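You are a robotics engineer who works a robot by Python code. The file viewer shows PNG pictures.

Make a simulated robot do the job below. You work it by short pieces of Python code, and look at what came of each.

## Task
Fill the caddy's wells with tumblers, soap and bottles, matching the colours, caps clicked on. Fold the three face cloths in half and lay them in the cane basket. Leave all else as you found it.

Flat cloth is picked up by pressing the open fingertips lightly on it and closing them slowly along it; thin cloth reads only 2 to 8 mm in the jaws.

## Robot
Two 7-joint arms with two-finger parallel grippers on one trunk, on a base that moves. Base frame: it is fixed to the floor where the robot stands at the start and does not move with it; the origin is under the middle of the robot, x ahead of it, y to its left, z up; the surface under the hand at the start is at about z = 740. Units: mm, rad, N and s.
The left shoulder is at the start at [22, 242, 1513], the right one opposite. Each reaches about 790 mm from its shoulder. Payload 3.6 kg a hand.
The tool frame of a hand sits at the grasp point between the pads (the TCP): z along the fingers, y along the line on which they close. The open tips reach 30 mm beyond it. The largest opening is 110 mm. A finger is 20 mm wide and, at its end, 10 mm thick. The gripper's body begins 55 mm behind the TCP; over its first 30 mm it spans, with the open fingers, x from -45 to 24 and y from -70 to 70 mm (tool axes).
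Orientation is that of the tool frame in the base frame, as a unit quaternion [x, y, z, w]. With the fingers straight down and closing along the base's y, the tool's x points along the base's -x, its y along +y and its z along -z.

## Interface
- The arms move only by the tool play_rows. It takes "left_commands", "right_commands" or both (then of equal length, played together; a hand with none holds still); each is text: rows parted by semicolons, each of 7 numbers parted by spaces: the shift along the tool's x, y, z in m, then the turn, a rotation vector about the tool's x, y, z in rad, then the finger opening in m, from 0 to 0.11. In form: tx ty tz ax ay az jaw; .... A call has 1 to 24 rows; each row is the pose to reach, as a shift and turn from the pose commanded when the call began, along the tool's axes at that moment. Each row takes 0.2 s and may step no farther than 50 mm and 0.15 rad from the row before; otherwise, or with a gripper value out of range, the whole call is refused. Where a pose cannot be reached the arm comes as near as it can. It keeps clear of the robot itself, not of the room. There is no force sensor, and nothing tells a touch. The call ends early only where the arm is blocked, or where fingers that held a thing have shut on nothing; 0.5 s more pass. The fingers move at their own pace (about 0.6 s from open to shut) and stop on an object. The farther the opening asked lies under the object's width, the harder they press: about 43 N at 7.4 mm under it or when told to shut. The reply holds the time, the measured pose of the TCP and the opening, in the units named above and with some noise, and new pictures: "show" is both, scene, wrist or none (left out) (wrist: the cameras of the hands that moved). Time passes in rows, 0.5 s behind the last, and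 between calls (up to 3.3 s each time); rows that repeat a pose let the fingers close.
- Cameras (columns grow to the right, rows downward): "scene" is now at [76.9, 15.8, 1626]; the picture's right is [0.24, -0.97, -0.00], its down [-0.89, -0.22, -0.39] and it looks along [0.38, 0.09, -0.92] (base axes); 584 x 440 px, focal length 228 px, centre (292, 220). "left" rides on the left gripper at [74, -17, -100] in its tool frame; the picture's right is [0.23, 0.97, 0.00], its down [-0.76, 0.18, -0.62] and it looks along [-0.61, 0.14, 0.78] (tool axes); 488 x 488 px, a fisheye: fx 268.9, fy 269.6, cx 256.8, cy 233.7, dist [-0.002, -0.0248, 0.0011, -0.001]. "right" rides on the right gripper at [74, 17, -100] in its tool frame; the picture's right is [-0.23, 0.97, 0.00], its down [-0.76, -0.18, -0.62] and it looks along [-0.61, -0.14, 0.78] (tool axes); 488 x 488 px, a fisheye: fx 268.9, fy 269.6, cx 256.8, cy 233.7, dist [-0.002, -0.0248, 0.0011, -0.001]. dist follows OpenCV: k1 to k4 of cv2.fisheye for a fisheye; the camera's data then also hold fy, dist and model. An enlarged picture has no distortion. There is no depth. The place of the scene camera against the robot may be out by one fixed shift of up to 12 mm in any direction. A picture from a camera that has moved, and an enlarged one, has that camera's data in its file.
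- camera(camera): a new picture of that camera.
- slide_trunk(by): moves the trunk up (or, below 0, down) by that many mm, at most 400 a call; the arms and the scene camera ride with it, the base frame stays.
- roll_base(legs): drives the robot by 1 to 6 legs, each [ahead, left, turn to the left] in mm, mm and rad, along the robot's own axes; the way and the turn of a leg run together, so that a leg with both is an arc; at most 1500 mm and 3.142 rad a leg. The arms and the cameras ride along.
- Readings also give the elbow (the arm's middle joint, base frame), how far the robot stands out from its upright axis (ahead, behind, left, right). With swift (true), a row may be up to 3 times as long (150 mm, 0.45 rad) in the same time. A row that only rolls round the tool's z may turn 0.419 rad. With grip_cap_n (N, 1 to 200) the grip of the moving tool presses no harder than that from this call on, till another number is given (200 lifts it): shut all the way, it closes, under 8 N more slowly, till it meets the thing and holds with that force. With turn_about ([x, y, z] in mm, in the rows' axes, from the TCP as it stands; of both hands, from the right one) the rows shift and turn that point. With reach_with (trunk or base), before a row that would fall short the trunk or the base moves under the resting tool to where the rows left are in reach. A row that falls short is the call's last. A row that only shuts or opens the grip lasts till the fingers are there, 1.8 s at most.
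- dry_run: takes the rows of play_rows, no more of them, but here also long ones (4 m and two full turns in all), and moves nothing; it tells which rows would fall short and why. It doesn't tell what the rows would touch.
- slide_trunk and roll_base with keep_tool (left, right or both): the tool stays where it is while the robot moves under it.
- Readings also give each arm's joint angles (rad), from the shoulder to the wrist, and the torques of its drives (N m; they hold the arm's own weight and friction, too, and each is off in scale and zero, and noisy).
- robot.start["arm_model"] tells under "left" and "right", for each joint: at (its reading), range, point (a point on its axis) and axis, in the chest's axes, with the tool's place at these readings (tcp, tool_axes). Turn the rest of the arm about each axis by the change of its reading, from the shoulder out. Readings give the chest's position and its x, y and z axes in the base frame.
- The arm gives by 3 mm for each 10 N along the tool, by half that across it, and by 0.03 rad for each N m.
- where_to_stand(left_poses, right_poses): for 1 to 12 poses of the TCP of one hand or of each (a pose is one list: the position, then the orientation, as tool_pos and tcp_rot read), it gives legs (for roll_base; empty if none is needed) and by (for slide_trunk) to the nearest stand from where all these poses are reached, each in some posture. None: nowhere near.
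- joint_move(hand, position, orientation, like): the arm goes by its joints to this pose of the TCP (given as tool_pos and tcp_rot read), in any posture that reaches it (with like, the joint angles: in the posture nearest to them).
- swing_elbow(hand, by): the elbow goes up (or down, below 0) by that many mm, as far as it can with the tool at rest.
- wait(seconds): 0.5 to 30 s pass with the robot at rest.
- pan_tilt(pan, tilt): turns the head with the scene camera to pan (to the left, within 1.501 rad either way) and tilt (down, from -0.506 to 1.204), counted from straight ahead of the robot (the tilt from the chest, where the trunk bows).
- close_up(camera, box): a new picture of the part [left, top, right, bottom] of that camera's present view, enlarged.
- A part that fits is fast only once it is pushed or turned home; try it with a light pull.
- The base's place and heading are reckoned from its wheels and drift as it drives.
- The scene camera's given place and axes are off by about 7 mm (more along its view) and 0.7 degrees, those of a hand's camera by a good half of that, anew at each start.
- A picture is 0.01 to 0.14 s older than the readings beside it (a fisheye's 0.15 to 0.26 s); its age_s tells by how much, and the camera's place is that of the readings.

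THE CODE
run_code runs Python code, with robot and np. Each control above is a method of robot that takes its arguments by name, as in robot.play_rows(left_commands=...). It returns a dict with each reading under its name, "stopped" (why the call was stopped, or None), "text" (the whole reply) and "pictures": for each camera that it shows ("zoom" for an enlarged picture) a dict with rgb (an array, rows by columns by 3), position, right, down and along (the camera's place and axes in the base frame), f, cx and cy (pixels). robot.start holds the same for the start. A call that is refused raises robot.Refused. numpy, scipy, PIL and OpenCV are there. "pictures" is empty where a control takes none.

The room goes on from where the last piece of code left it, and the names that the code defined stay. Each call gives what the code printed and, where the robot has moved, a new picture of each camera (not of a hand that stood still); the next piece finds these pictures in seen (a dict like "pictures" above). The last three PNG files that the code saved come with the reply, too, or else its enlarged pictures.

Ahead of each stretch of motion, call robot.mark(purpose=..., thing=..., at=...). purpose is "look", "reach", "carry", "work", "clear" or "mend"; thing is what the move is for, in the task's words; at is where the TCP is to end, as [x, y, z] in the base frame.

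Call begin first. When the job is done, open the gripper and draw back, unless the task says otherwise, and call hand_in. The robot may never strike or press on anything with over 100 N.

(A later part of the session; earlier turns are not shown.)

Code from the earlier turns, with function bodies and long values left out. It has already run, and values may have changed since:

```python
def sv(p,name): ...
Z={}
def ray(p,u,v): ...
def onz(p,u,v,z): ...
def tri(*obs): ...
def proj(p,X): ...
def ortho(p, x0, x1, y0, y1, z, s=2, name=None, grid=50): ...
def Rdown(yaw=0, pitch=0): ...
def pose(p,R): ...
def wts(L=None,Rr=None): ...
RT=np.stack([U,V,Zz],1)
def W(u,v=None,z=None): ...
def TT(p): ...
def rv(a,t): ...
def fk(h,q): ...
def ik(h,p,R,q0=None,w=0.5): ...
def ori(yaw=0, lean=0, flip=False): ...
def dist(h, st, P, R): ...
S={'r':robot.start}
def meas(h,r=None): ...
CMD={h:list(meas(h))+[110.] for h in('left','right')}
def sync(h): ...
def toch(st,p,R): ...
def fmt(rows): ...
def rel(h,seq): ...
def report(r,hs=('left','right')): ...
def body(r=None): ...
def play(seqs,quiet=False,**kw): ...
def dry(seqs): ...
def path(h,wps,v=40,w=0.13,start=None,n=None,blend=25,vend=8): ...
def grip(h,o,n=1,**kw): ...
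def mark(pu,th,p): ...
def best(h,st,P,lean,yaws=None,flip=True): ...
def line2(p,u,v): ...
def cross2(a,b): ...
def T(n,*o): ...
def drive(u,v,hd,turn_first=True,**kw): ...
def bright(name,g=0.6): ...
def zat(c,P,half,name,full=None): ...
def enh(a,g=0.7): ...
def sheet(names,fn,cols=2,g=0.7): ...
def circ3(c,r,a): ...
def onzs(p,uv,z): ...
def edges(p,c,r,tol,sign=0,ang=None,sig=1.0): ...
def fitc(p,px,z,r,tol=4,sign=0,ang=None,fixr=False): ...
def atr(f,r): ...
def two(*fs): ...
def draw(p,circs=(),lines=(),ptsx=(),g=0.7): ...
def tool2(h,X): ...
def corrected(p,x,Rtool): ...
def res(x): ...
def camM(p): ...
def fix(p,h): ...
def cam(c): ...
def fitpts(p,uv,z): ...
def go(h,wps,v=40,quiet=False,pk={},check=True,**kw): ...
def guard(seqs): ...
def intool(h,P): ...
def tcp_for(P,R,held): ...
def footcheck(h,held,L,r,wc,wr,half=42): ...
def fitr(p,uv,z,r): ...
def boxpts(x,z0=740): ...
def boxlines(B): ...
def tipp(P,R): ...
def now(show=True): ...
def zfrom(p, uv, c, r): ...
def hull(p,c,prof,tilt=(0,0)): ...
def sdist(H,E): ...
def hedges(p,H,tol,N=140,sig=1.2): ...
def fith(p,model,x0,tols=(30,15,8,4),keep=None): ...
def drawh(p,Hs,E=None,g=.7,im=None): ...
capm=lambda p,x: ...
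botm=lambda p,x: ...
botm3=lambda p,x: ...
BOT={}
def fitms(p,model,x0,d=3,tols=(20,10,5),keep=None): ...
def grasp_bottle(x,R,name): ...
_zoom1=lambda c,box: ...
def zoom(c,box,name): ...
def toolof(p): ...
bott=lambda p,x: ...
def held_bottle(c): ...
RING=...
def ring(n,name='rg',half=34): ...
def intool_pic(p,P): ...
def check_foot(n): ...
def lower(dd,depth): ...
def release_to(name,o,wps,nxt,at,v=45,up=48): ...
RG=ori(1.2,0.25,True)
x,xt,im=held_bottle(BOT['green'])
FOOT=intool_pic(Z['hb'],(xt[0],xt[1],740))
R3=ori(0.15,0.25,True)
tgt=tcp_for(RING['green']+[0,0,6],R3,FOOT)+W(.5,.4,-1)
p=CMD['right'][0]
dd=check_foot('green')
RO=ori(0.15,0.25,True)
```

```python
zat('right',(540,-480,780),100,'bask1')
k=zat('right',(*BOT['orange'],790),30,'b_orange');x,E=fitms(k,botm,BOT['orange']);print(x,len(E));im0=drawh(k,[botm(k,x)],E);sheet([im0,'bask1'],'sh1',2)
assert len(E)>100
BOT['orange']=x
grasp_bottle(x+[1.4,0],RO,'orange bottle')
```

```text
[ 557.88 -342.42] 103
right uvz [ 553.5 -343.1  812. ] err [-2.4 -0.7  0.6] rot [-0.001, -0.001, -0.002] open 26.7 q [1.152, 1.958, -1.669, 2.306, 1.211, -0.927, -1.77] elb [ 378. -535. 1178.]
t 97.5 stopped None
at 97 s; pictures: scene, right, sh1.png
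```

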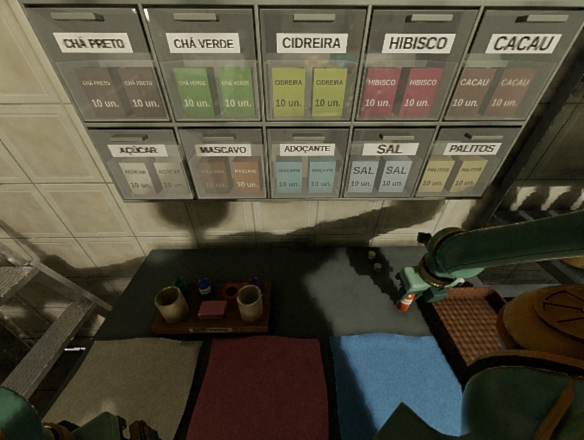

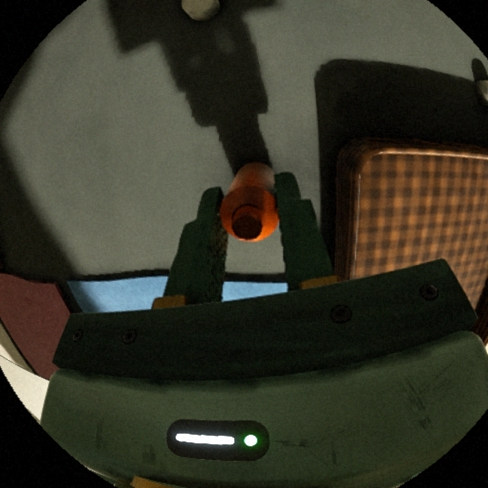

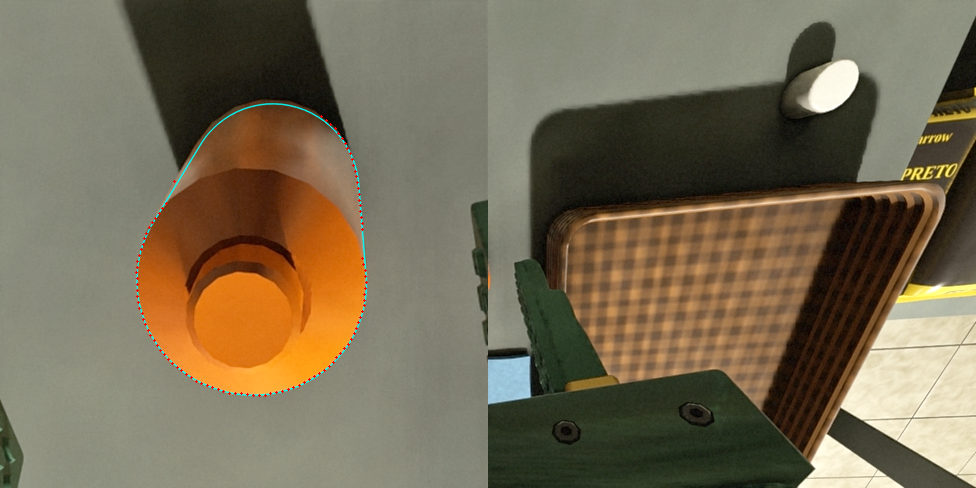

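```python
zat('right',(560,-440,780),70,'bask2')
x,xt,im=held_bottle(BOT['orange']);FOOT=intool_pic(Z['hb'],(xt[0],xt[1],740));print(FOOT);sheet([im,'bask2'],'sh1',2)
assert np.linalg.norm(FOOT-[-12.8,-.7,71])<2.5
RING['orange']=np.array([585.0,112.0,769.8]);R3=ori(0.1,0.25,True)
tgt=tcp_for(RING['orange']+[0,0,6],R3,FOOT)+W(.5,.4,-1)
p=CMD['right'][0]
mark('carry','orange bottle',tgt-[0,0,27])
go('right',[(p+W(3,4,22),RO,0,28),(W(575,-200,862),RO,0),(W(572,-20,906),R3,0),(W(574,92,906),R3,0),(tgt+W(0,-1,38),R3,0,30),(tgt,R3,0,20)],v=46,pk=dict(blend=12))
```

```text
held [ 557.95 -342.56] 94 [ 558.16 -342.44   -0.91   -0.16] 94
[-13.38  -0.43  71.04]
right uvz [580.2 111.5 847.5] err [-0.8  0.   0.6] rot [0.001, 0.0, -0.001] open 26.7 q [1.421, 0.487, -1.379, 1.604, 1.656, -1.97, -0.88] elb [ 549. -183. 1032.]
t 100.8 stopped None
at 101 s; pictures: scene, right, sh1.png
```

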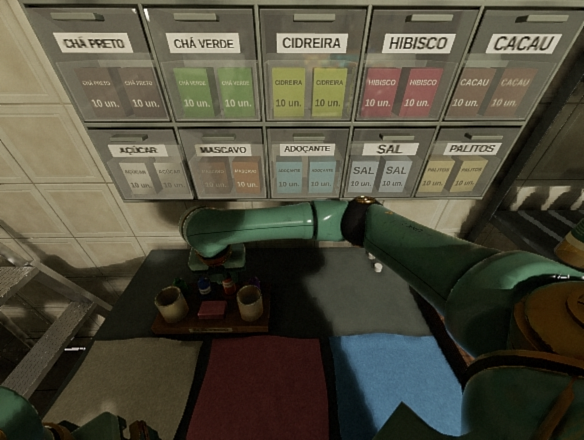

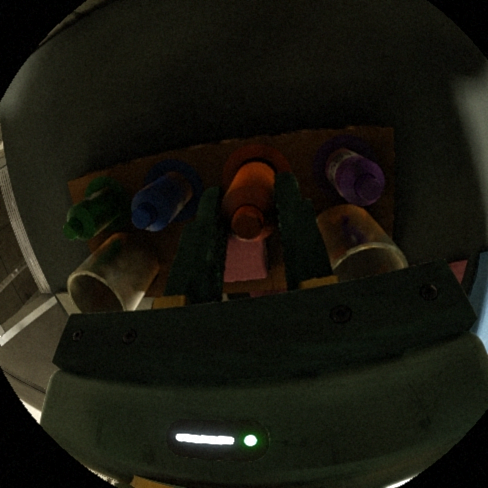

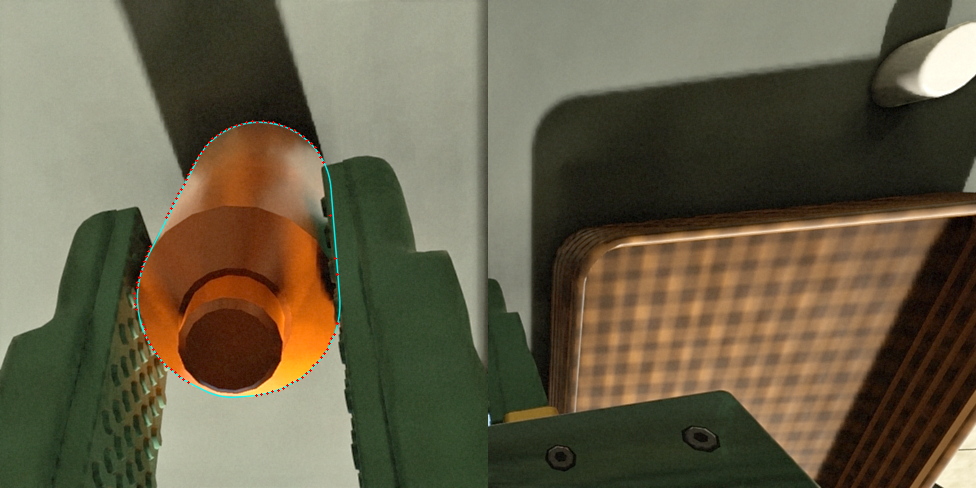

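```python
dd=check_foot('orange')
```

```text
orange ring [585.29 111.81 767.82] 99
foot [584.91 112.26 775.34] foot-ring [-0.39  0.45  7.53]
at 101 s; pictures: sh1.png
```

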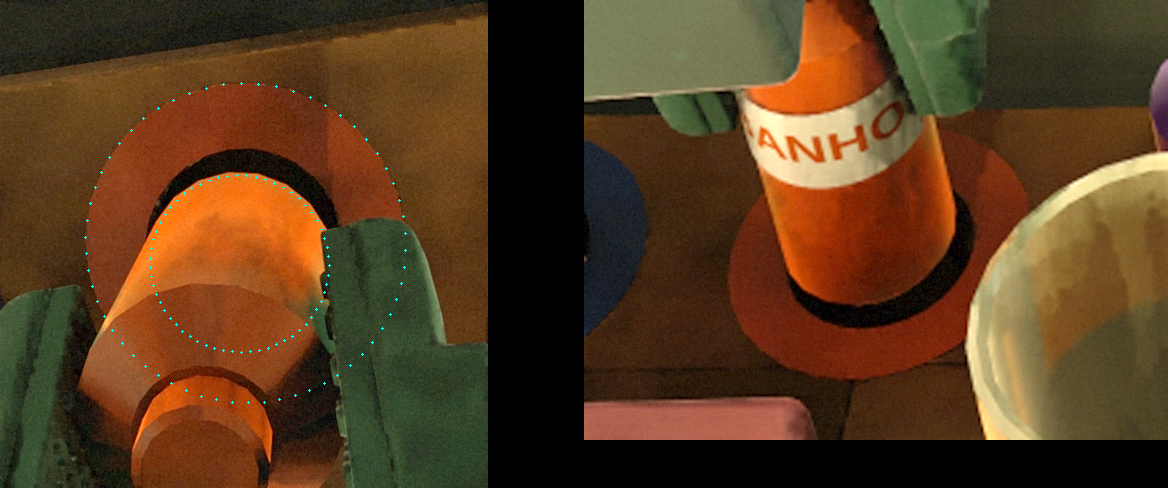

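```python
r=lower(np.array([-.7,.45,6.0]),22.0)
print('table right edge',onzs(Z['bask0'],[(402,43),(375,190)],740),onzs(Z['capsC'],[(400,5),(330,420)],740))
for n,uv in(('bask0',(365,405)),('bask0',(485,487)),('bask1',(345,420)),('bask1',(480,487))):
    o,d=line2(Z[n],*uv);print(n,o,[(v,(o+d*(v-o[1])/d[1]).round(0).tolist()) for v in(-630,-650,-680)])
# rim of the basket: far-left corner in two hand views
T('rim FL',(Z['bask1'],84,226),(Z['bask2'],102,254))
T('rim FL',(Z['bask1'],84,226),(Z['bask0'],198,336))
T('rim FR',(Z['bask1'],452,193),(Z['bask0'],368,311))
T('rim FL',(Z['bask1'],84,226),(Z['d3'],526,251))
```

```text
right uvz [580.9 110.5 821. ] err [-0.8 -0.5  2.1] rot [0.0, 0.0, 0.001] open 26.7 q [1.368, 0.478, -1.382, 1.569, 1.578, -1.911, -0.923] elb [ 544. -184. 1018.]
t 102.3 stopped None
table right edge [[ 790.87 -603.66  740.  ]
 [ 694.78 -603.96  740.  ]] [[ 721.82 -603.27  740.  ]
 [ 586.86 -605.81  740.  ]]
bask0 [ 659.03 -396.21  942.18] [(-630, [431.0, -630.0, 752.0]), (-650, [412.0, -650.0, 735.0]), (-680, [383.0, -680.0, 711.0])]
bask0 [ 659.03 -396.21  942.18] [(-630, [431.0, -630.0, 840.0]), (-650, [411.0, -650.0, 831.0]), (-680, [382.0, -680.0, 818.0])]
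bask1 [ 597.67 -355.05  958.57] [(-630, [411.0, -630.0, 749.0]), (-650, [397.0, -650.0, 734.0]), (-680, [377.0, -680.0, 711.0])]
bask1 [ 597.67 -355.05  958.57] [(-630, [421.0, -630.0, 820.0]), (-650, [408.0, -650.0, 810.0]), (-680, [389.0, -680.0, 794.0])]
rim FL [ 579.4 -402.7  780.1] [0.2, 0.2]
rim FL [ 575.2 -414.   745.7] [2.0, 2.0]
rim FR [ 582.  -586.8  773.6] [2.2, 2.2]
rim FL [ 581.2 -398.9  791.8] [0.8, 0.8]
at 102 s; pictures: scene, right
```

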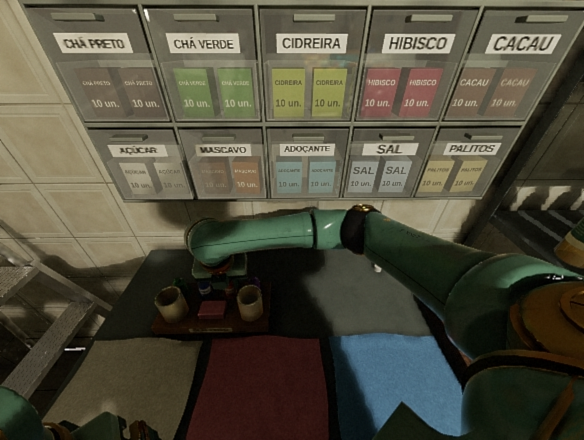

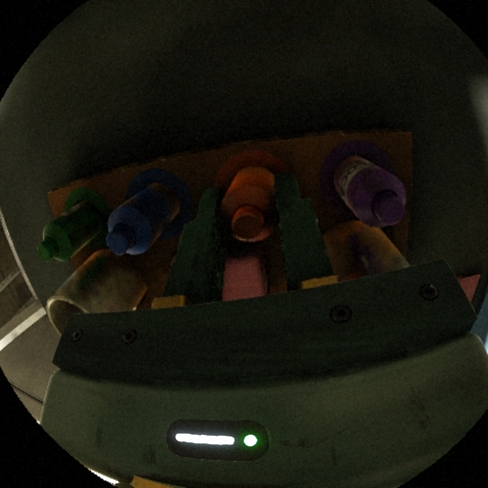

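```python
def clear(h,seq):
    sp=[((74,17 if h=='right' else -17,-100),30),((0,0,-190),52),((0,0,-130),42),((-10,55,-75),30),((-10,-55,-75),30)]
    m=[1e9]*3
    for p,R,o in seq:
        for c,r in sp:
            q=TT(p+R@np.array(c))
            d=[np.hypot(max(668-q[0],0),max(998-q[2],0))-r,795-q[0]-r,np.hypot(max(q[1]+652,0),max(365-q[0],0))-r]
            m=np.minimum(m,d)
    return m.round(0)
_guard=guard
def guard(seqs):
    for h,s in seqs.items():
        m=clear(h,s)
        if m.min()<8: raise RuntimeError('clearance %s %s'%(h,m))
        if m.min()<25: print('clearance',m)
    _guard(seqs)
def captcp(c,R,dz=0,back=0):
    # TCP that puts the pads' lower corner 1.5 mm over the cap's rim, cap axis 4 mm behind the tips' centre
    z=R[:,2];hz=np.array([z[0],z[1],0]);s=np.linalg.norm(hz);hz/=s
    return W(c[0],c[1],741.8+10*s+dz)+hz*(s*7-back)-30*z
CAP={'A':(688,-317.5),'B':(741,-313),'C':(637,-535),'D':(748,-544)}
RC=ori(0.05,0.45,True)
release_to('orange bottle',42,[(W(580,-20,872),ori(.1,.3,True),42),(W(612,-200,850),ori(.05,.42,True),42),(captcp(CAP['A'],RC,30,10),RC,42,30)],'cap',captcp(CAP['A'],RC),up=50,v=46);
```

```text
clearance [  9.  73. 246.]
right uvz [ 665.8 -319.   803.1] err [-2.2 -0.5 -0.1] rot [0.003, 0.006, -0.003] open 41.6 q [1.007, 1.726, -1.435, 2.03, 1.08, -0.901, -1.585] elb [ 437. -507. 1144.]
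t 107.1 stopped None
at 107 s; pictures: scene, right
```

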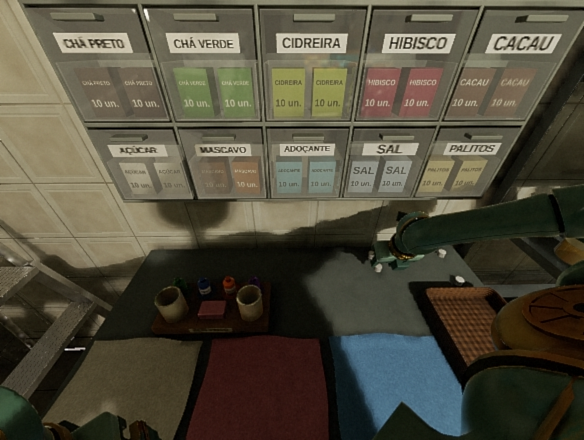

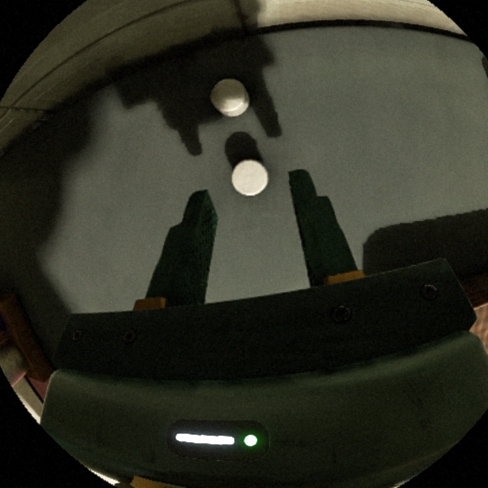

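```python
CP=[(0,10.95),(15.5,10.95),(16.3,10.15)]
capm2=lambda p,x:hull(p,(x[0],x[1],740),CP)
capm3=lambda p,x:hull(p,x[:3],CP)
def seecap(n,name='cp'):
    k=zat('right',(*CAP[n],748),22,name);x,E=fitms(k,capm2,CAP[n],tols=(30,15,6));x3,E3=fith(k,capm3,[*x,740],tols=(8,4));print(n,x,len(E),x3,len(E3))
    if len(E3)>100: CAP[n]=x
    return x3,drawh(k,[capm3(k,x3)],E3)
x3,im=seecap('A');xb,imb=seecap('B');sheet([im,imb],'sh1')
```

```text
A [ 688.77 -316.44] 116 [ 688.75 -316.28  738.01] 131
B [ 741.5  -312.14] 140 [ 741.75 -312.03  739.23] 140
at 107 s; pictures: sh1.png
```

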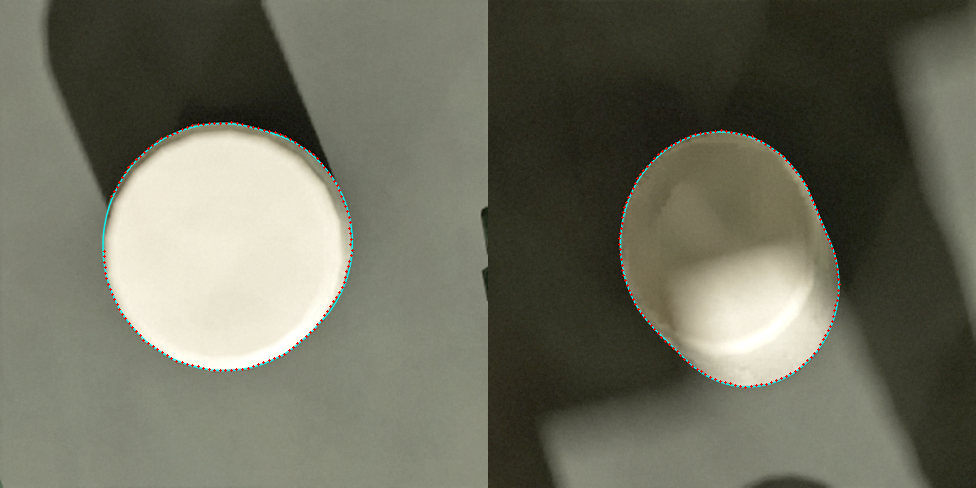

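```python
def grasp_cap(n,R):
    b=CMD['right'][0]-meas('right')[0];b[2]=0
    tg=captcp(CAP[n],R)+b
    mark('reach','cap',tg)
    go('right',[(tg+[0,0,14],R,40),(tg,R,38,10)],v=16,pk=dict(blend=6),quiet=True)
    grip('right',0,grip_cap_n=40)
grasp_cap('A',RC)
```

```text
right uvz [ 678.7 -316.6  773.4] err [-2.3 -0.1  0.2] rot [0.003, 0.004, -0.003] open 20.1 q [0.977, 1.642, -1.456, 1.93, 1.018, -0.85, -1.573] elb [ 452. -496. 1125.]
t 108.8 stopped None
at 109 s; pictures: scene, right
```

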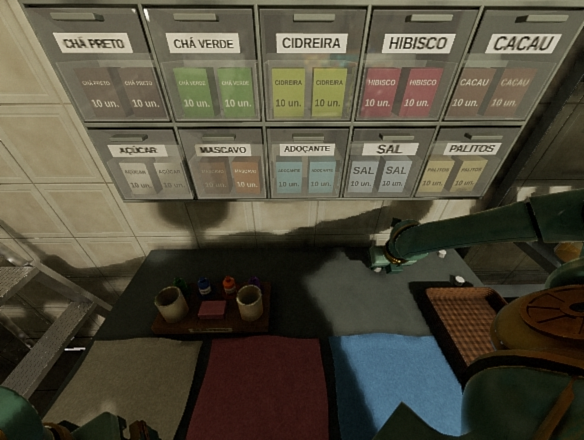

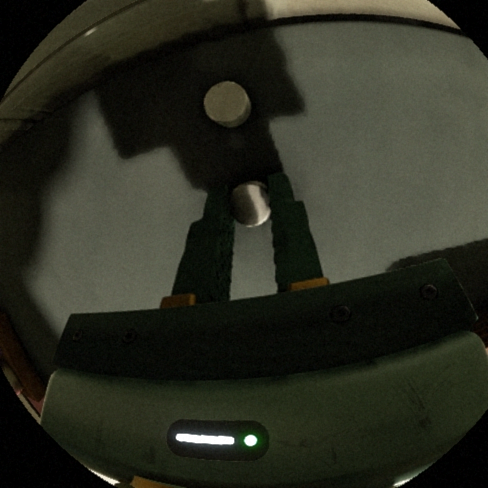

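```python
def heldcap(c,z0=740):
    k=zat('right',(c[0],c[1],z0+10),22,'hc');pt,Rt=toolof(k)
    def keep(E):
        Q=np.array([Rt.T@(onz(k,a,b,z0+16)-pt) for a,b in E]);return np.abs(Q[:,1])<8.5
    m=lambda p,x:hull(p,(x[0],x[1],z0),CP)
    x,E=fitms(k,m,c,d=1.5,tols=(16,8,4),keep=keep);h=intool_pic(k,(x[0],x[1],z0));print('held cap',x,len(E),'in tool',h)
    return h,drawh(k,[m(k,x)],E)
CFOOT,im=heldcap(CAP['A']);sheet([im],'sh1',1)
```

```text
held cap [ 688.59 -316.13] 72 in tool [-5.78  0.04 34.26]
at 109 s; pictures: sh1.png
```

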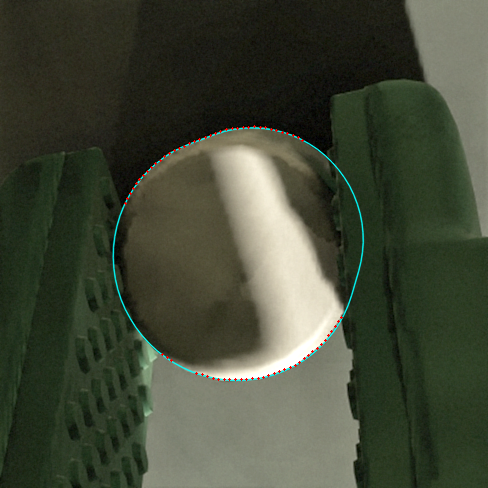

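```python
p=CMD['right'][0];R3=ori(0.15,0.45,True)
NECK={'orange':np.array([585.5,111.8,825.])}
tv=tcp_for(NECK['orange']+[-22,-3,14],R3,CFOOT)
mark('carry','cap',tcp_for(NECK['orange'],R3,CFOOT))
go('right',[(p+W(-8,3,26),RC,0,26),(W(592,-170,850),RC,0),(W(558,-20,880),R3,0),(W(553,70,880),R3,0),(tv,R3,0,25)],v=46,pk=dict(blend=16))
```

```text
clearance [ 20.  63. 250.]
right uvz [553.8 107.2 872.6] err [-0.1 -0.2  0.2] rot [-0.001, 0.003, -0.004] open 20.1 q [1.426, 0.49, -1.407, 1.824, 1.576, -2.147, -0.654] elb [ 550. -184. 1033.]
t 112.6 stopped None
at 113 s; pictures: scene, right
```

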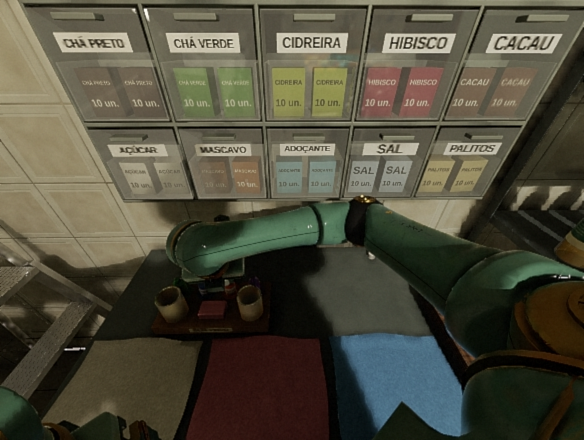

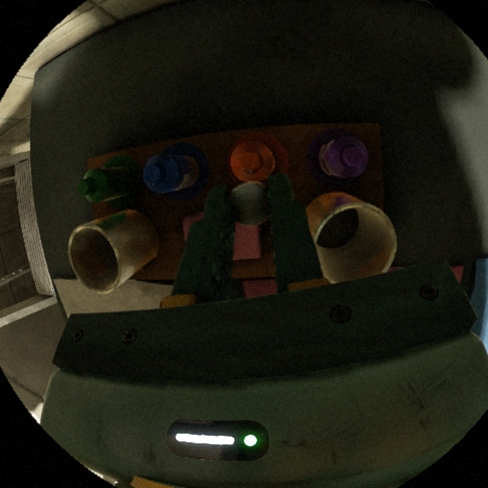

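```python
def seeneck(n,seed=None):
    c0=NECK[n] if seed is None else np.array(seed,float)
    rc,imr=ring(n,'rg',34);RING[n]=rc;zt=rc[2]+55.5
    k=zat('right',(c0[0],c0[1],zt-6),19,'nk');best=None
    for a in[(0,0),(1.5,0),(-1.5,0),(0,1.5),(0,-1.5),(1.5,1.5),(-1.5,-1.5),(1.5,-1.5),(-1.5,1.5)]:
        f=fitc(k,(c0[0]+a[0],c0[1]+a[1],zt),zt,5.5,tol=.8,fixr=True)
        sc=(np.abs(np.linalg.norm(onzs(k,f['E'],zt)[:,:2]-f['c'][:2],axis=1)-5.5)<.15).sum()
        if best is None or sc>best[0]: best=(sc,f)
    f=best[1];sh=fitc(k,(f['c'][0],f['c'][1],zt-16),zt-16,14,tol=1.5);print('neck',f['c'],best[0],'shoulder',sh['c'],sh['r'],sh['n'],'neck-ring',f['c']-rc)
    NECK[n]=f['c']
    return [draw(k,[(f['c'],5.5),(sh['c'],sh['r'])]),imr]
ims=seeneck('orange');sheet(ims,'sh1')
```

```text
orange ring [586.22 111.59 769.66] 101
neck [586.11 111.36 825.16] 109 shoulder [586.23 111.55 809.16] 14.095600115519504 115 neck-ring [-0.12 -0.23 55.5 ]
at 113 s; pictures: sh1.png
```

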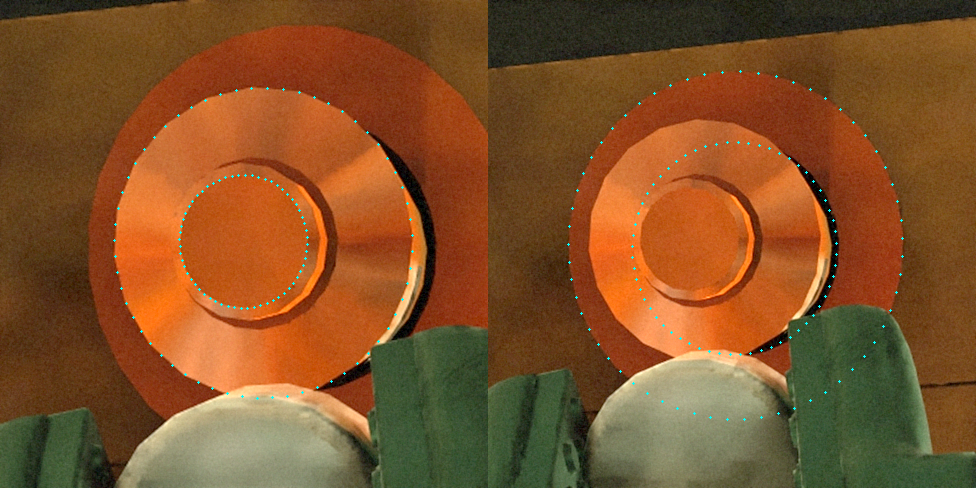

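```python
def over_neck(n,h=3):
    R=CMD['right'][1];pt,Rt=toolof(Z['nk']);b=CMD['right'][0]-pt
    tg=tcp_for(NECK[n]+[0,0,h],Rt,CFOOT)+b
    go('right',[(tg+[0,0,6],R,0),(tg,R,0,8)],v=14,pk=dict(blend=5))
NOFF=NECK['orange']-RING['orange']
over_neck('orange')
```

```text
right uvz [576.1 109.6 862. ] err [-0.3 -0.7  0.7] rot [-0.001, 0.003, -0.004] open 20.1 q [1.398, 0.497, -1.382, 1.749, 1.504, -2.075, -0.77] elb [ 549. -187. 1026.]
t 113.9 stopped None
at 114 s; pictures: scene, right
```

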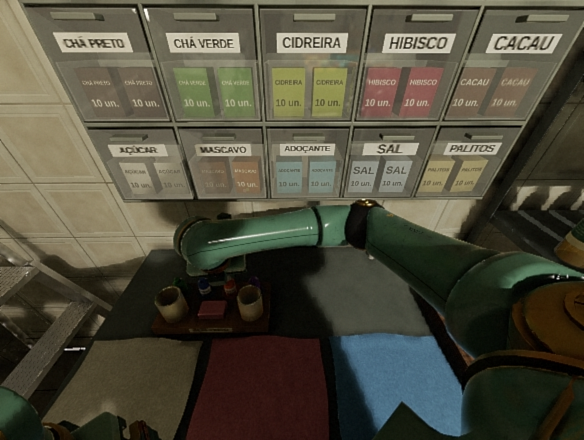

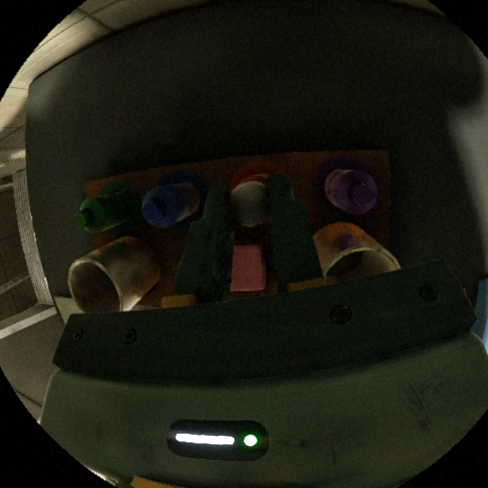

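```python
def check_cap(n):
    rc,imr=ring(n,'rg',34);pt,Rt=toolof(Z['rg']);cf=TT(pt+Rt@CFOOT)
    h,im=heldcap(cf[:2],cf[2]);cf=TT(pt+Rt@h);nk=rc+NOFF
    # scale-free: put the ring on its known plane
    o=TT(Z['rg']['position']);rc2=o+(rc-o)*(RING[n][2]-o[2])/(rc[2]-o[2]);nk2=rc2+NOFF
    print('cap',cf,'cap-neck',cf-nk,cf-nk2)
    zat('scene',nk+[10,-3,-2],26,'k2')
    sheet([draw(Z['hc'],[(cf,10.95),(nk2-[0,0,16],14)]),imr,'k2'],'sh1',3);return cf-nk2
dd=check_cap('orange')
```

```text
orange ring [585.36 111.7  769.09] 90
held cap [585.87 110.76] 76 in tool [-5.8  -0.02 34.25]
cap [585.87 110.76 828.65] cap-neck [ 0.62 -0.71  4.07] [ 0.57 -0.66  3.49]
at 114 s; pictures: sh1.png
```

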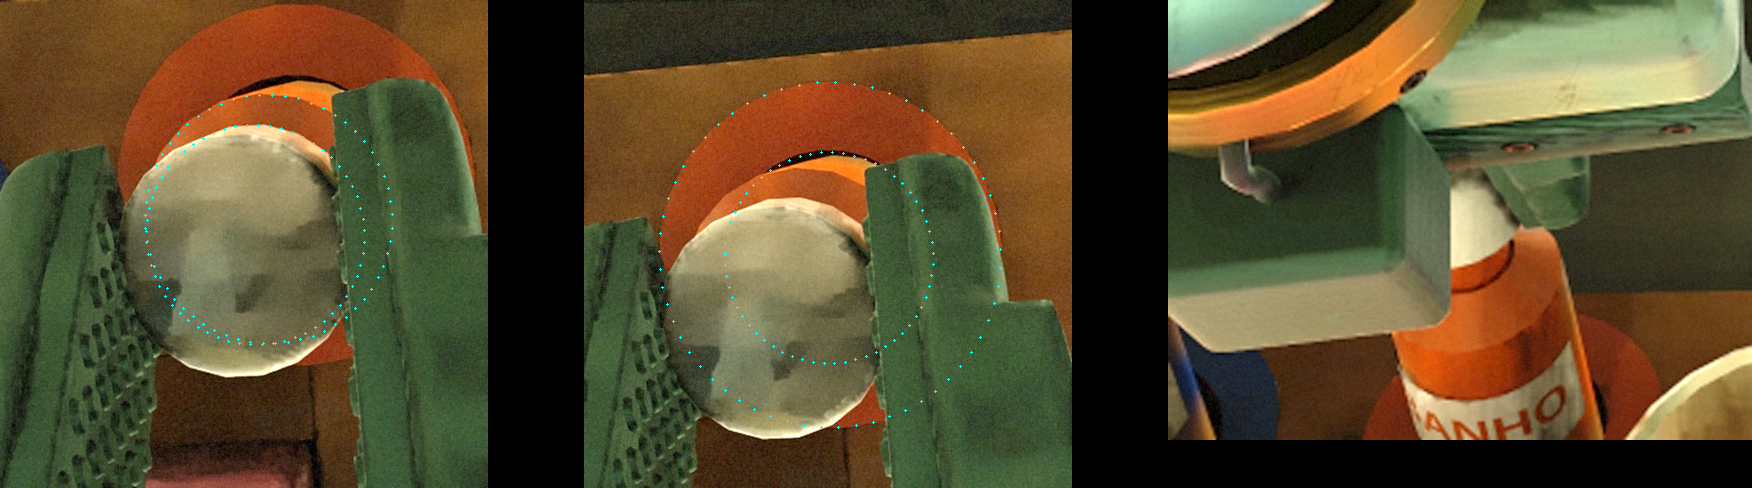

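```python
def hdir(R):
    z=R[:,2];h=np.array([z[0],z[1],0]);s=np.linalg.norm(h);return h/s,s
def pressseq(p0,R,free,overs):
    h,s=hdir(R);c=np.sqrt(1-s*s);ratio=.15*s*c/(.3*c*c+.15*s*s)
    return [(p0+[0,0,-(free+o)]+h*ratio*max(o,0),R,0) for o in overs]
R=CMD['right'][1];P_0=CMD['right'][0]-W(dd[0],dd[1],0);z_start=meas('right')[0][2];FREE=dd[2]+10.5
mark('work','cap on orange bottle',P_0-[0,0,FREE])
seq=pressseq(P_0,R,FREE,[-13,-11,-8,-5,-2,1,4,6])
r=play({'right':seq});print('entered',z_start-meas('right')[0][2]-dd[2],r['right_joint torques'])
```

```text
right uvz [575.4 110.5 850.9] err [-1.7 -0.5  9.6] rot [0.005, -0.007, -0.005] open 20.1 q [1.372, 0.49, -1.389, 1.735, 1.452, -2.046, -0.784] elb [ 545. -187. 1019.]
t 115.9 stopped None
entered 7.607454610503623 [6.18, -0.08, 2.28, -0.27, 1.3, 0.86, 0.06]
at 116 s; pictures: scene, right
```

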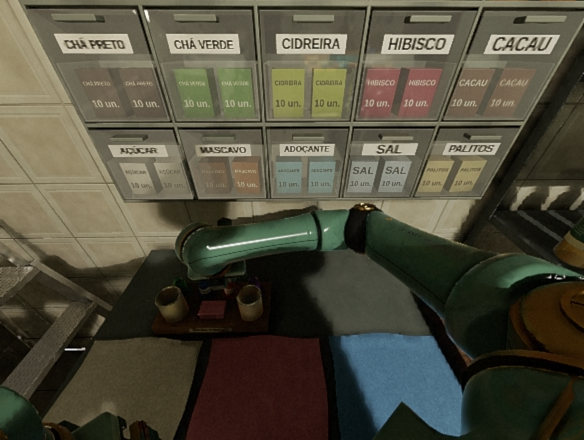

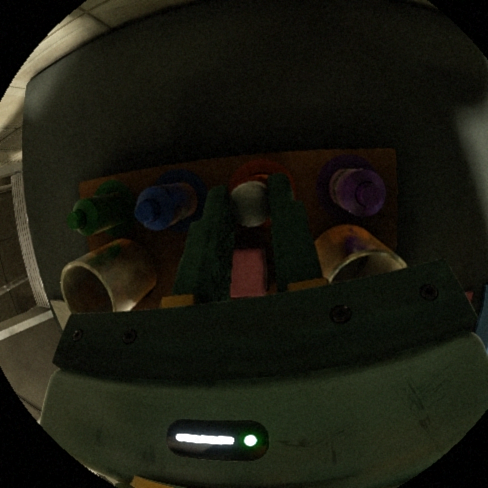

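```python
def capview(n):
    k=zat('scene',NECK[n]+[10,-3,-6],26,'k2');zat('right',NECK[n]+[0,0,-10],30,'k1');sheet(['k1','k2'],'sh1')
    print('tool',TT(toolof(Z['k1'])[0]))
capview('orange')
```

```text
tool [575.79 110.42 850.87]
at 116 s; pictures: sh1.png
```

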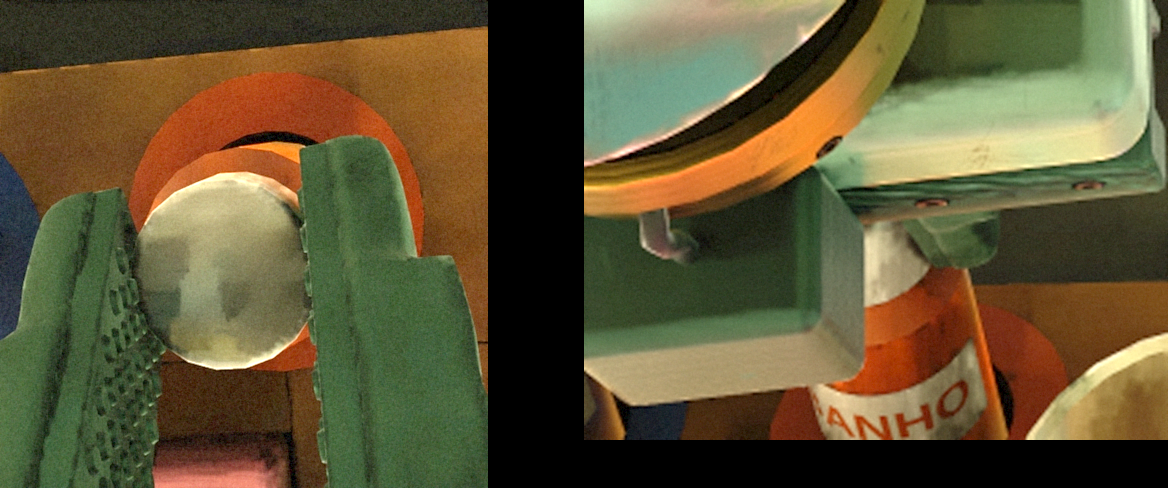

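```python
seq=pressseq(P_0,R,FREE,[8,10,11.5])
r=play({'right':seq});print('entered',z_start-meas('right')[0][2]-dd[2],r['right_joint torques'])
```

```text
right uvz [576.3 111.2 850.5] err [-1.9 -0.  14.7] rot [0.007, -0.014, -0.004] open 20.1 q [1.368, 0.489, -1.388, 1.728, 1.44, -2.039, -0.791] elb [ 546. -186. 1018.]
t 116.7 stopped None
entered 8.0074546105036 [0.91, 0.2, -0.9, -1.48, 2.04, 1.44, 0.12]
at 117 s; pictures: scene
```

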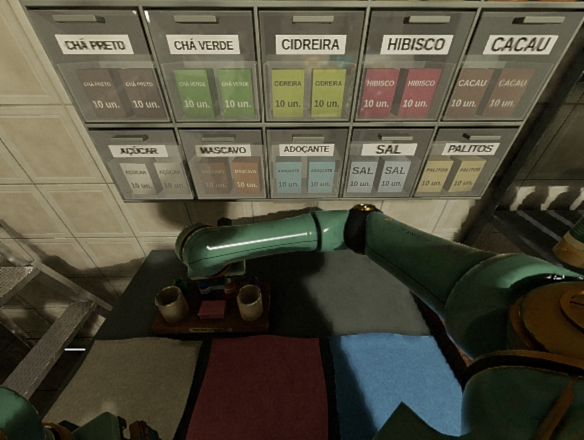

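```python
capview('orange')
```

```text
tool [576.9  110.89 850.56]
at 117 s; pictures: sh1.png
```

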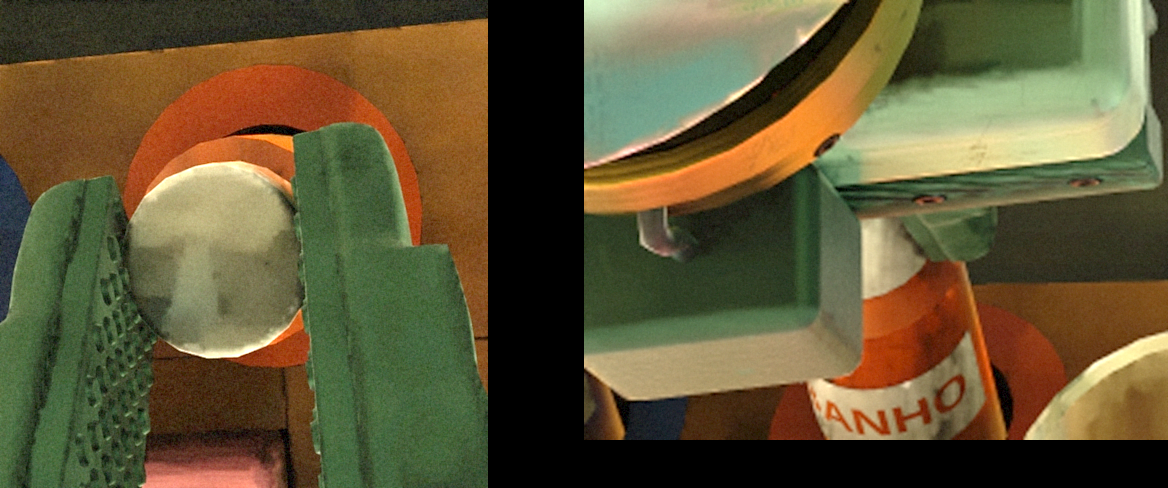

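```python
def jac(h,r):
    q=np.array(r[h+'_joint angles']);Rc=np.array(r['chest axes']).T;p,R_,_=fk(h,q);tip=p+R_@CFOOT;J=[]
    for i in range(7):
        d=q.copy();d[i]+=1e-4;a,b,_=fk(h,d);J.append(RT.T@Rc@(a+b@CFOOT-tip)/1e-4/1000)
    return np.array(J)
J=jac('right',S['r']);print(J)
dt=np.array([0.91,0.2,-0.9,-1.48,2.04,1.44,0.12])-[6.18,-0.08,2.28,-0.27,1.3,0.86,0.06]
print('dF',np.linalg.lstsq(J,dt,rcond=None)[0],dt/J[:,2])
k=Z['k2'];sh=fitr(k,[(278,340),(310,338),(345,315),(372,282),(379,262)],809,13.75);print(sh)
for z in(812,814,816,818,820): print(z,fitr(k,[(279,300),(305,292),(330,275),(341,259)],z,10.75))
```

```text
[[ 0.25  0.19  0.48]
 [ 0.41 -0.4  -0.04]
 [ 0.09  0.17  0.3 ]
 [-0.29  0.11  0.1 ]
 [-0.2  -0.05 -0.09]
 [-0.14  0.12 -0.06]
 [-0.    0.01  0.  ]]
dF [  0.82   1.14 -11.62] [ -10.94   -7.77  -10.54  -12.1    -7.84  -10.12 1763.17]
(array([594.23, 109.12]), 0.3)
812 (array([596.62, 110.94]), 0.07)
814 (array([595.08, 110.29]), 0.08)
816 (array([593.54, 109.64]), 0.08)
818 (array([591.99, 108.99]), 0.08)
820 (array([590.45, 108.34]), 0.08)
at 117 s; pictures: none, as the robot has not moved
```

```python
seq=pressseq(P_0,R,FREE,[6,0,-5,-8.5,-10])
r=play({'right':seq});print('entered',z_start-meas('right')[0][2]-dd[2],r['right_joint torques'])
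```

```text
right uvz [575.8 109.7 858. ] err [ 0.  -1.2  0.7] rot [-0.001, 0.003, -0.002] open 20.1 q [1.391, 0.496, -1.386, 1.745, 1.492, -2.066, -0.773] elb [ 548. -187. 1024.]
t 118.2 stopped None
entered 0.5074546105036006 [16.89, -0.34, 8.04, 2.4, -0.07, -0.2, 0.05]
at 118 s; pictures: scene, right
```

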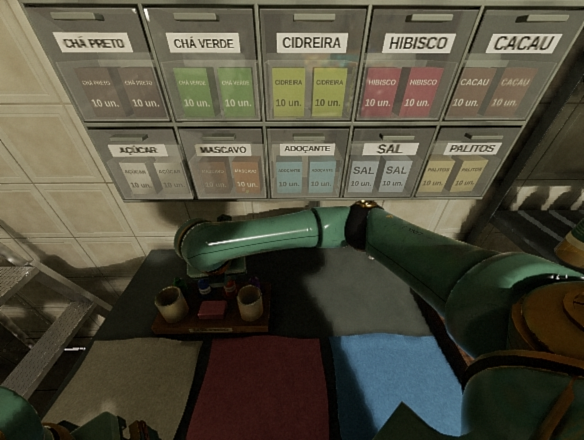

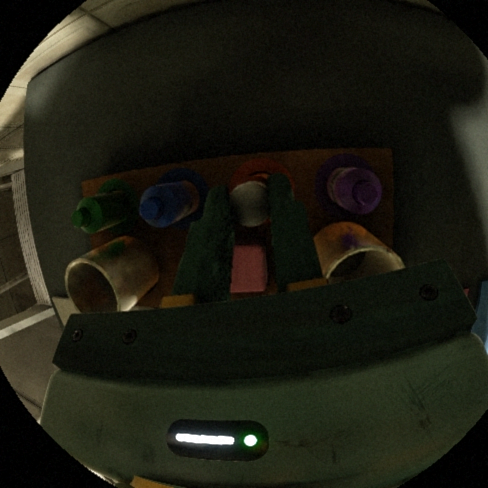

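```python
Z['k2p']=Z['k2'];capview('orange');sheet(['k1','k2p','k2'],'sh1',3)
```

```text
tool [576.21 109.66 858.08]
at 118 s; pictures: sh1.png
```

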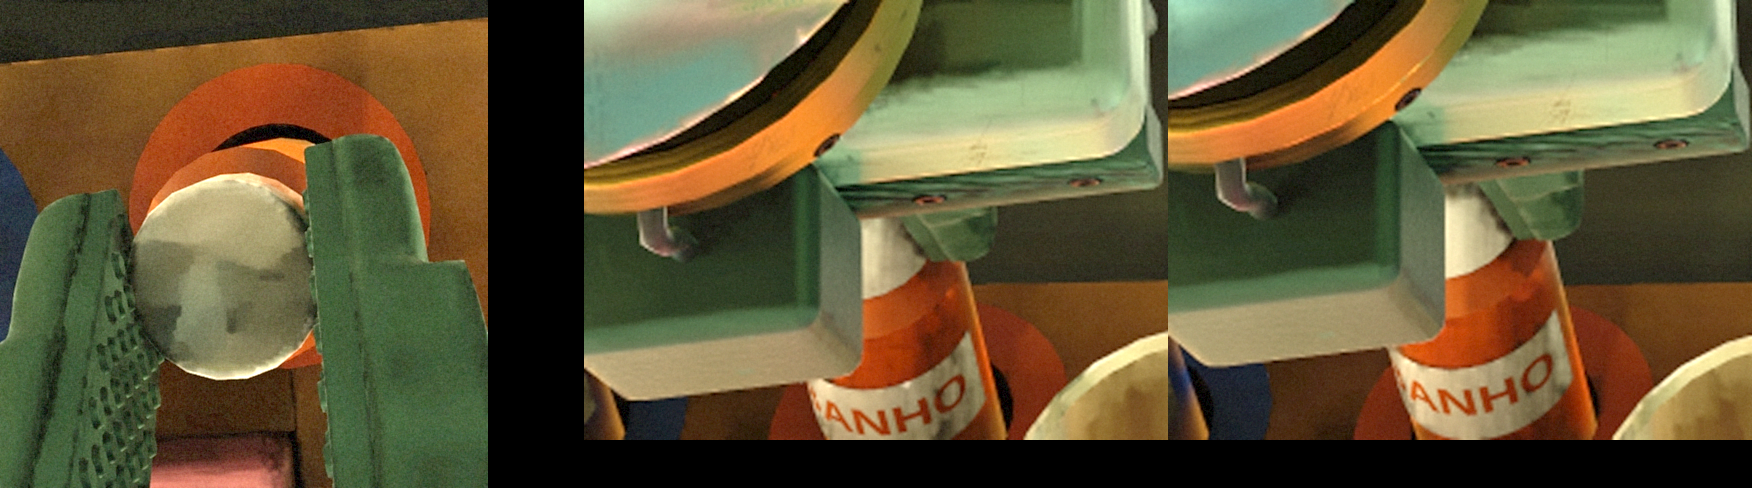

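```python
def setdown(free_seat):
    p=P_0+[0,0,-free_seat];R=CMD['right'][1]
    play({'right':[(p+[0,0,3],R,0),(p,R,0),(p,R,34)]},quiet=True)
setdown(dd[2]+8.3)
RC=ori(0.0,0.62,True);p,R,_=CMD['right']
mark('clear','cap on orange bottle',p+[0,0,30])
seq=path('right',[(p+W(-6,0,30),R,36,22),(W(562,0,872),ori(.1,.5,True),40),(W(630,-200,825),RC,42),(captcp(CAP['B'],RC,24,12),RC,42,30)],v=46,blend=14)
guard({'right':seq});mark('reach','cap',captcp(CAP['B'],RC));play({'right':seq});print(clear('right',[(captcp(CAP['B'],RC,d),RC,0) for d in(0,15,24)]))
```

```text
right uvz [ 713.7 -312.9  795.6] err [-2.5 -0.8 -0.4] rot [-0.0, 0.005, -0.007] open 40.3 q [1.002, 1.625, -1.438, 1.92, 0.817, -0.894, -1.368] elb [ 456. -494. 1121.]
t 123.1 stopped None
[ 17.  35. 255.]
at 123 s; pictures: scene, right
```

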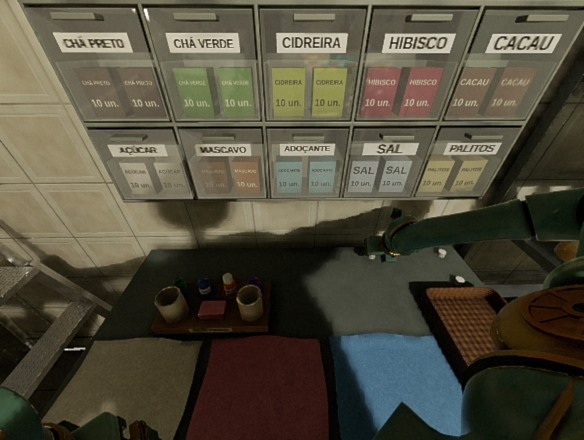

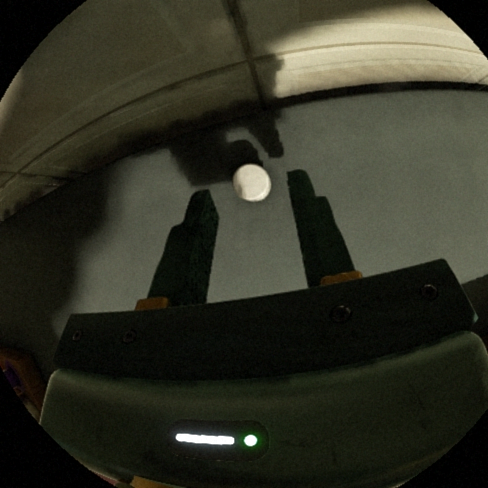

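```python
x3,im=seecap('B');zat('scene',(595,110,812),30,'capO');sheet([im,'capO'],'sh1')
```

```text
B [ 741.43 -312.33] 126 [ 741.65 -312.2   738.54] 136
at 123 s; pictures: sh1.png
```

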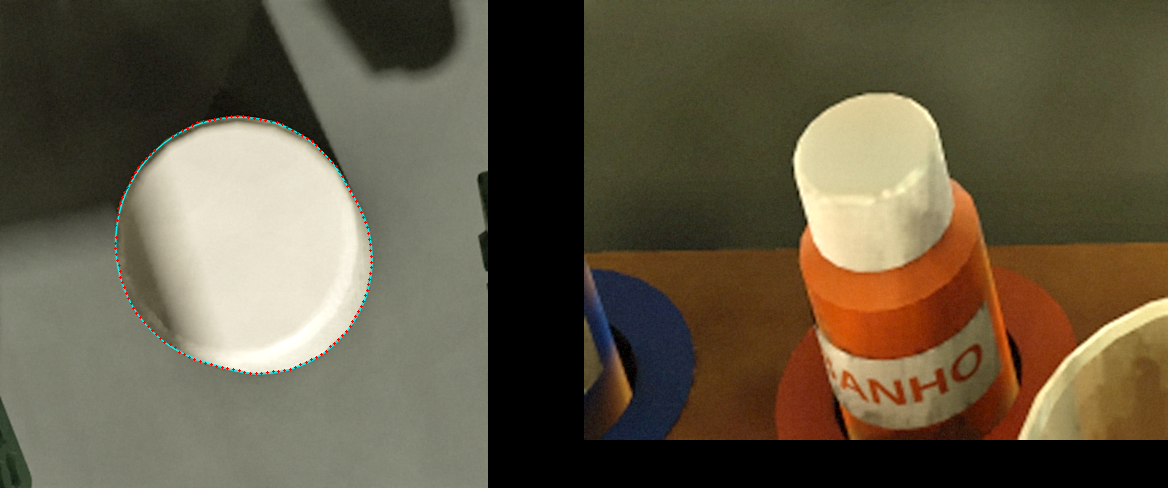

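```python
grasp_cap('B',RC)
```

```text
clearance [ 24.  32. 255.]
right uvz [ 727.7 -312.6  772.2] err [-2.9 -1.   0.2] rot [-0.001, 0.007, -0.005] open 20.1 q [0.979, 1.555, -1.445, 1.815, 0.785, -0.845, -1.381] elb [ 467. -483. 1105.]
t 125.0 stopped None
at 125 s; pictures: scene, right
```

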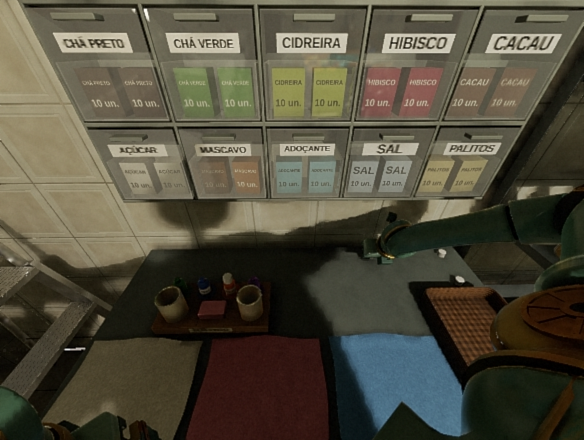

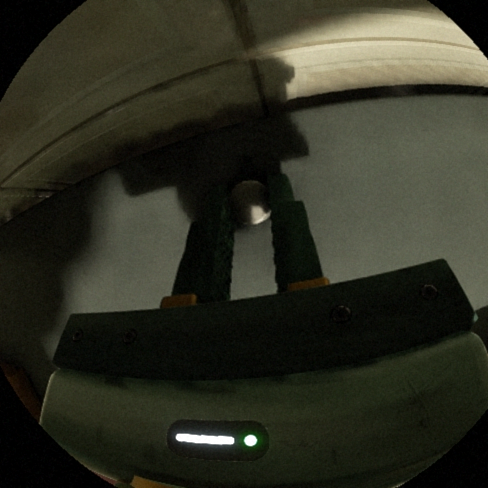

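```python
CFOOT,im=heldcap(CAP['B']);sheet([im],'sh1',1)
assert abs(CFOOT[1])<1 and abs(CFOOT[0]+8)<3, CFOOT
p=CMD['right'][0];R3=ori(0.3,0.62,True)
NECK.update(green=np.array([582.2,239.3,825.]),blue=np.array([584,176,825.]),purple=np.array([586.6,48,825.]))
tv=tcp_for(NECK['green']+[-21,-7,14],R3,CFOOT)
mark('carry','cap',tcp_for(NECK['green'],R3,CFOOT))
go('right',[(p+W(-14,3,20),RC,0,26),(W(625,-190,835),RC,0),(W(560,-30,880),R3,0),(W(548,180,880),R3,0),(tv,R3,0,25)],v=46,pk=dict(blend=16))
```

```text
held cap [ 741.85 -312.74] 77 in tool [-7.3  -0.07 33.95]
clearance [ 23.  39. 257.]
right uvz [547.6 227.8 871.5] err [-0.5 -0.4  0.6] rot [0.003, 0.005, -0.006] open 20.1 q [1.417, 0.148, -1.403, 1.429, 1.243, -1.988, -0.929] elb [ 505.  -88. 1022.]
t 129.2 stopped None
at 129 s; pictures: scene, right, sh1.png
```

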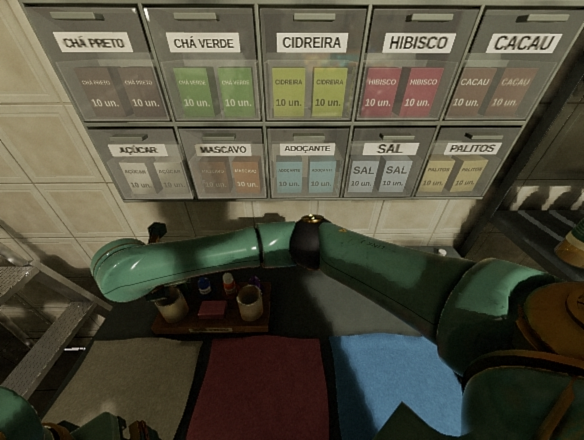

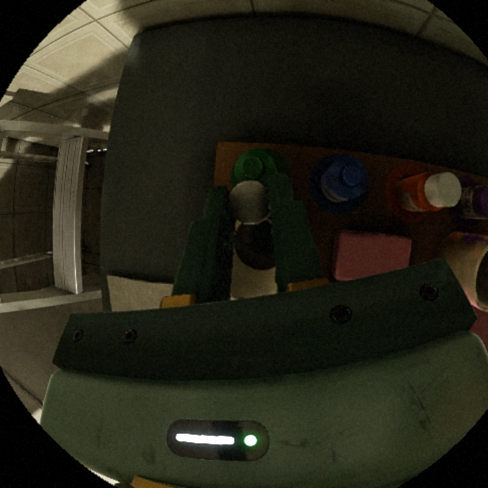

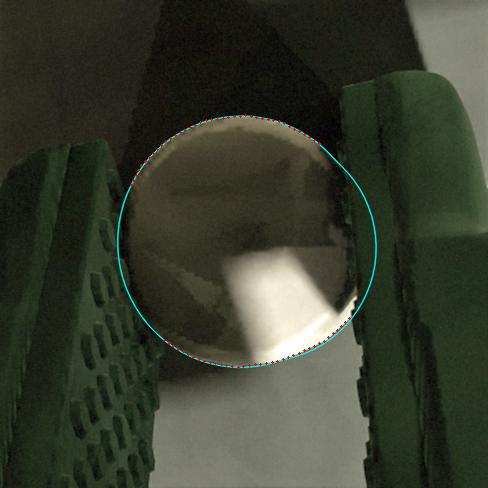

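```python
ims=seeneck('green');sheet(ims,'sh1')
```

```text
green ring [584.92 239.07 769.81] 102
neck [584.19 237.93 825.31] 113 shoulder [584.43 238.16 809.31] 14.119097456890417 107 neck-ring [-0.73 -1.13 55.5 ]
at 129 s; pictures: sh1.png
```

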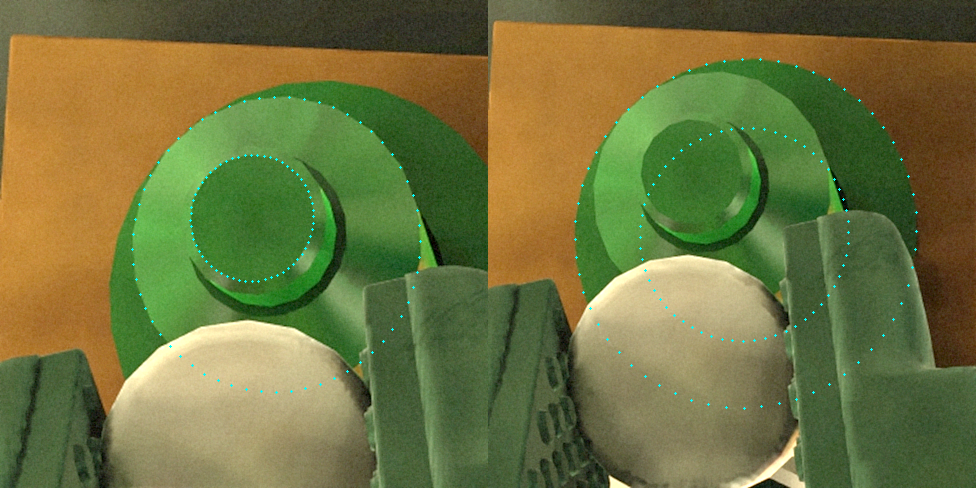

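```python
NOFF=NECK['green']-RING['green'];over_neck('green');TQ0=S['r']['right_joint torques']
```

```text
right uvz [571.1 234.4 860. ] err [-0.   0.1  0.5] rot [0.004, 0.005, -0.008] open 20.1 q [1.414, 0.141, -1.403, 1.326, 1.18, -1.873, -1.037] elb [ 503.  -85. 1021.]
t 130.3 stopped None
at 130 s; pictures: scene, right
```

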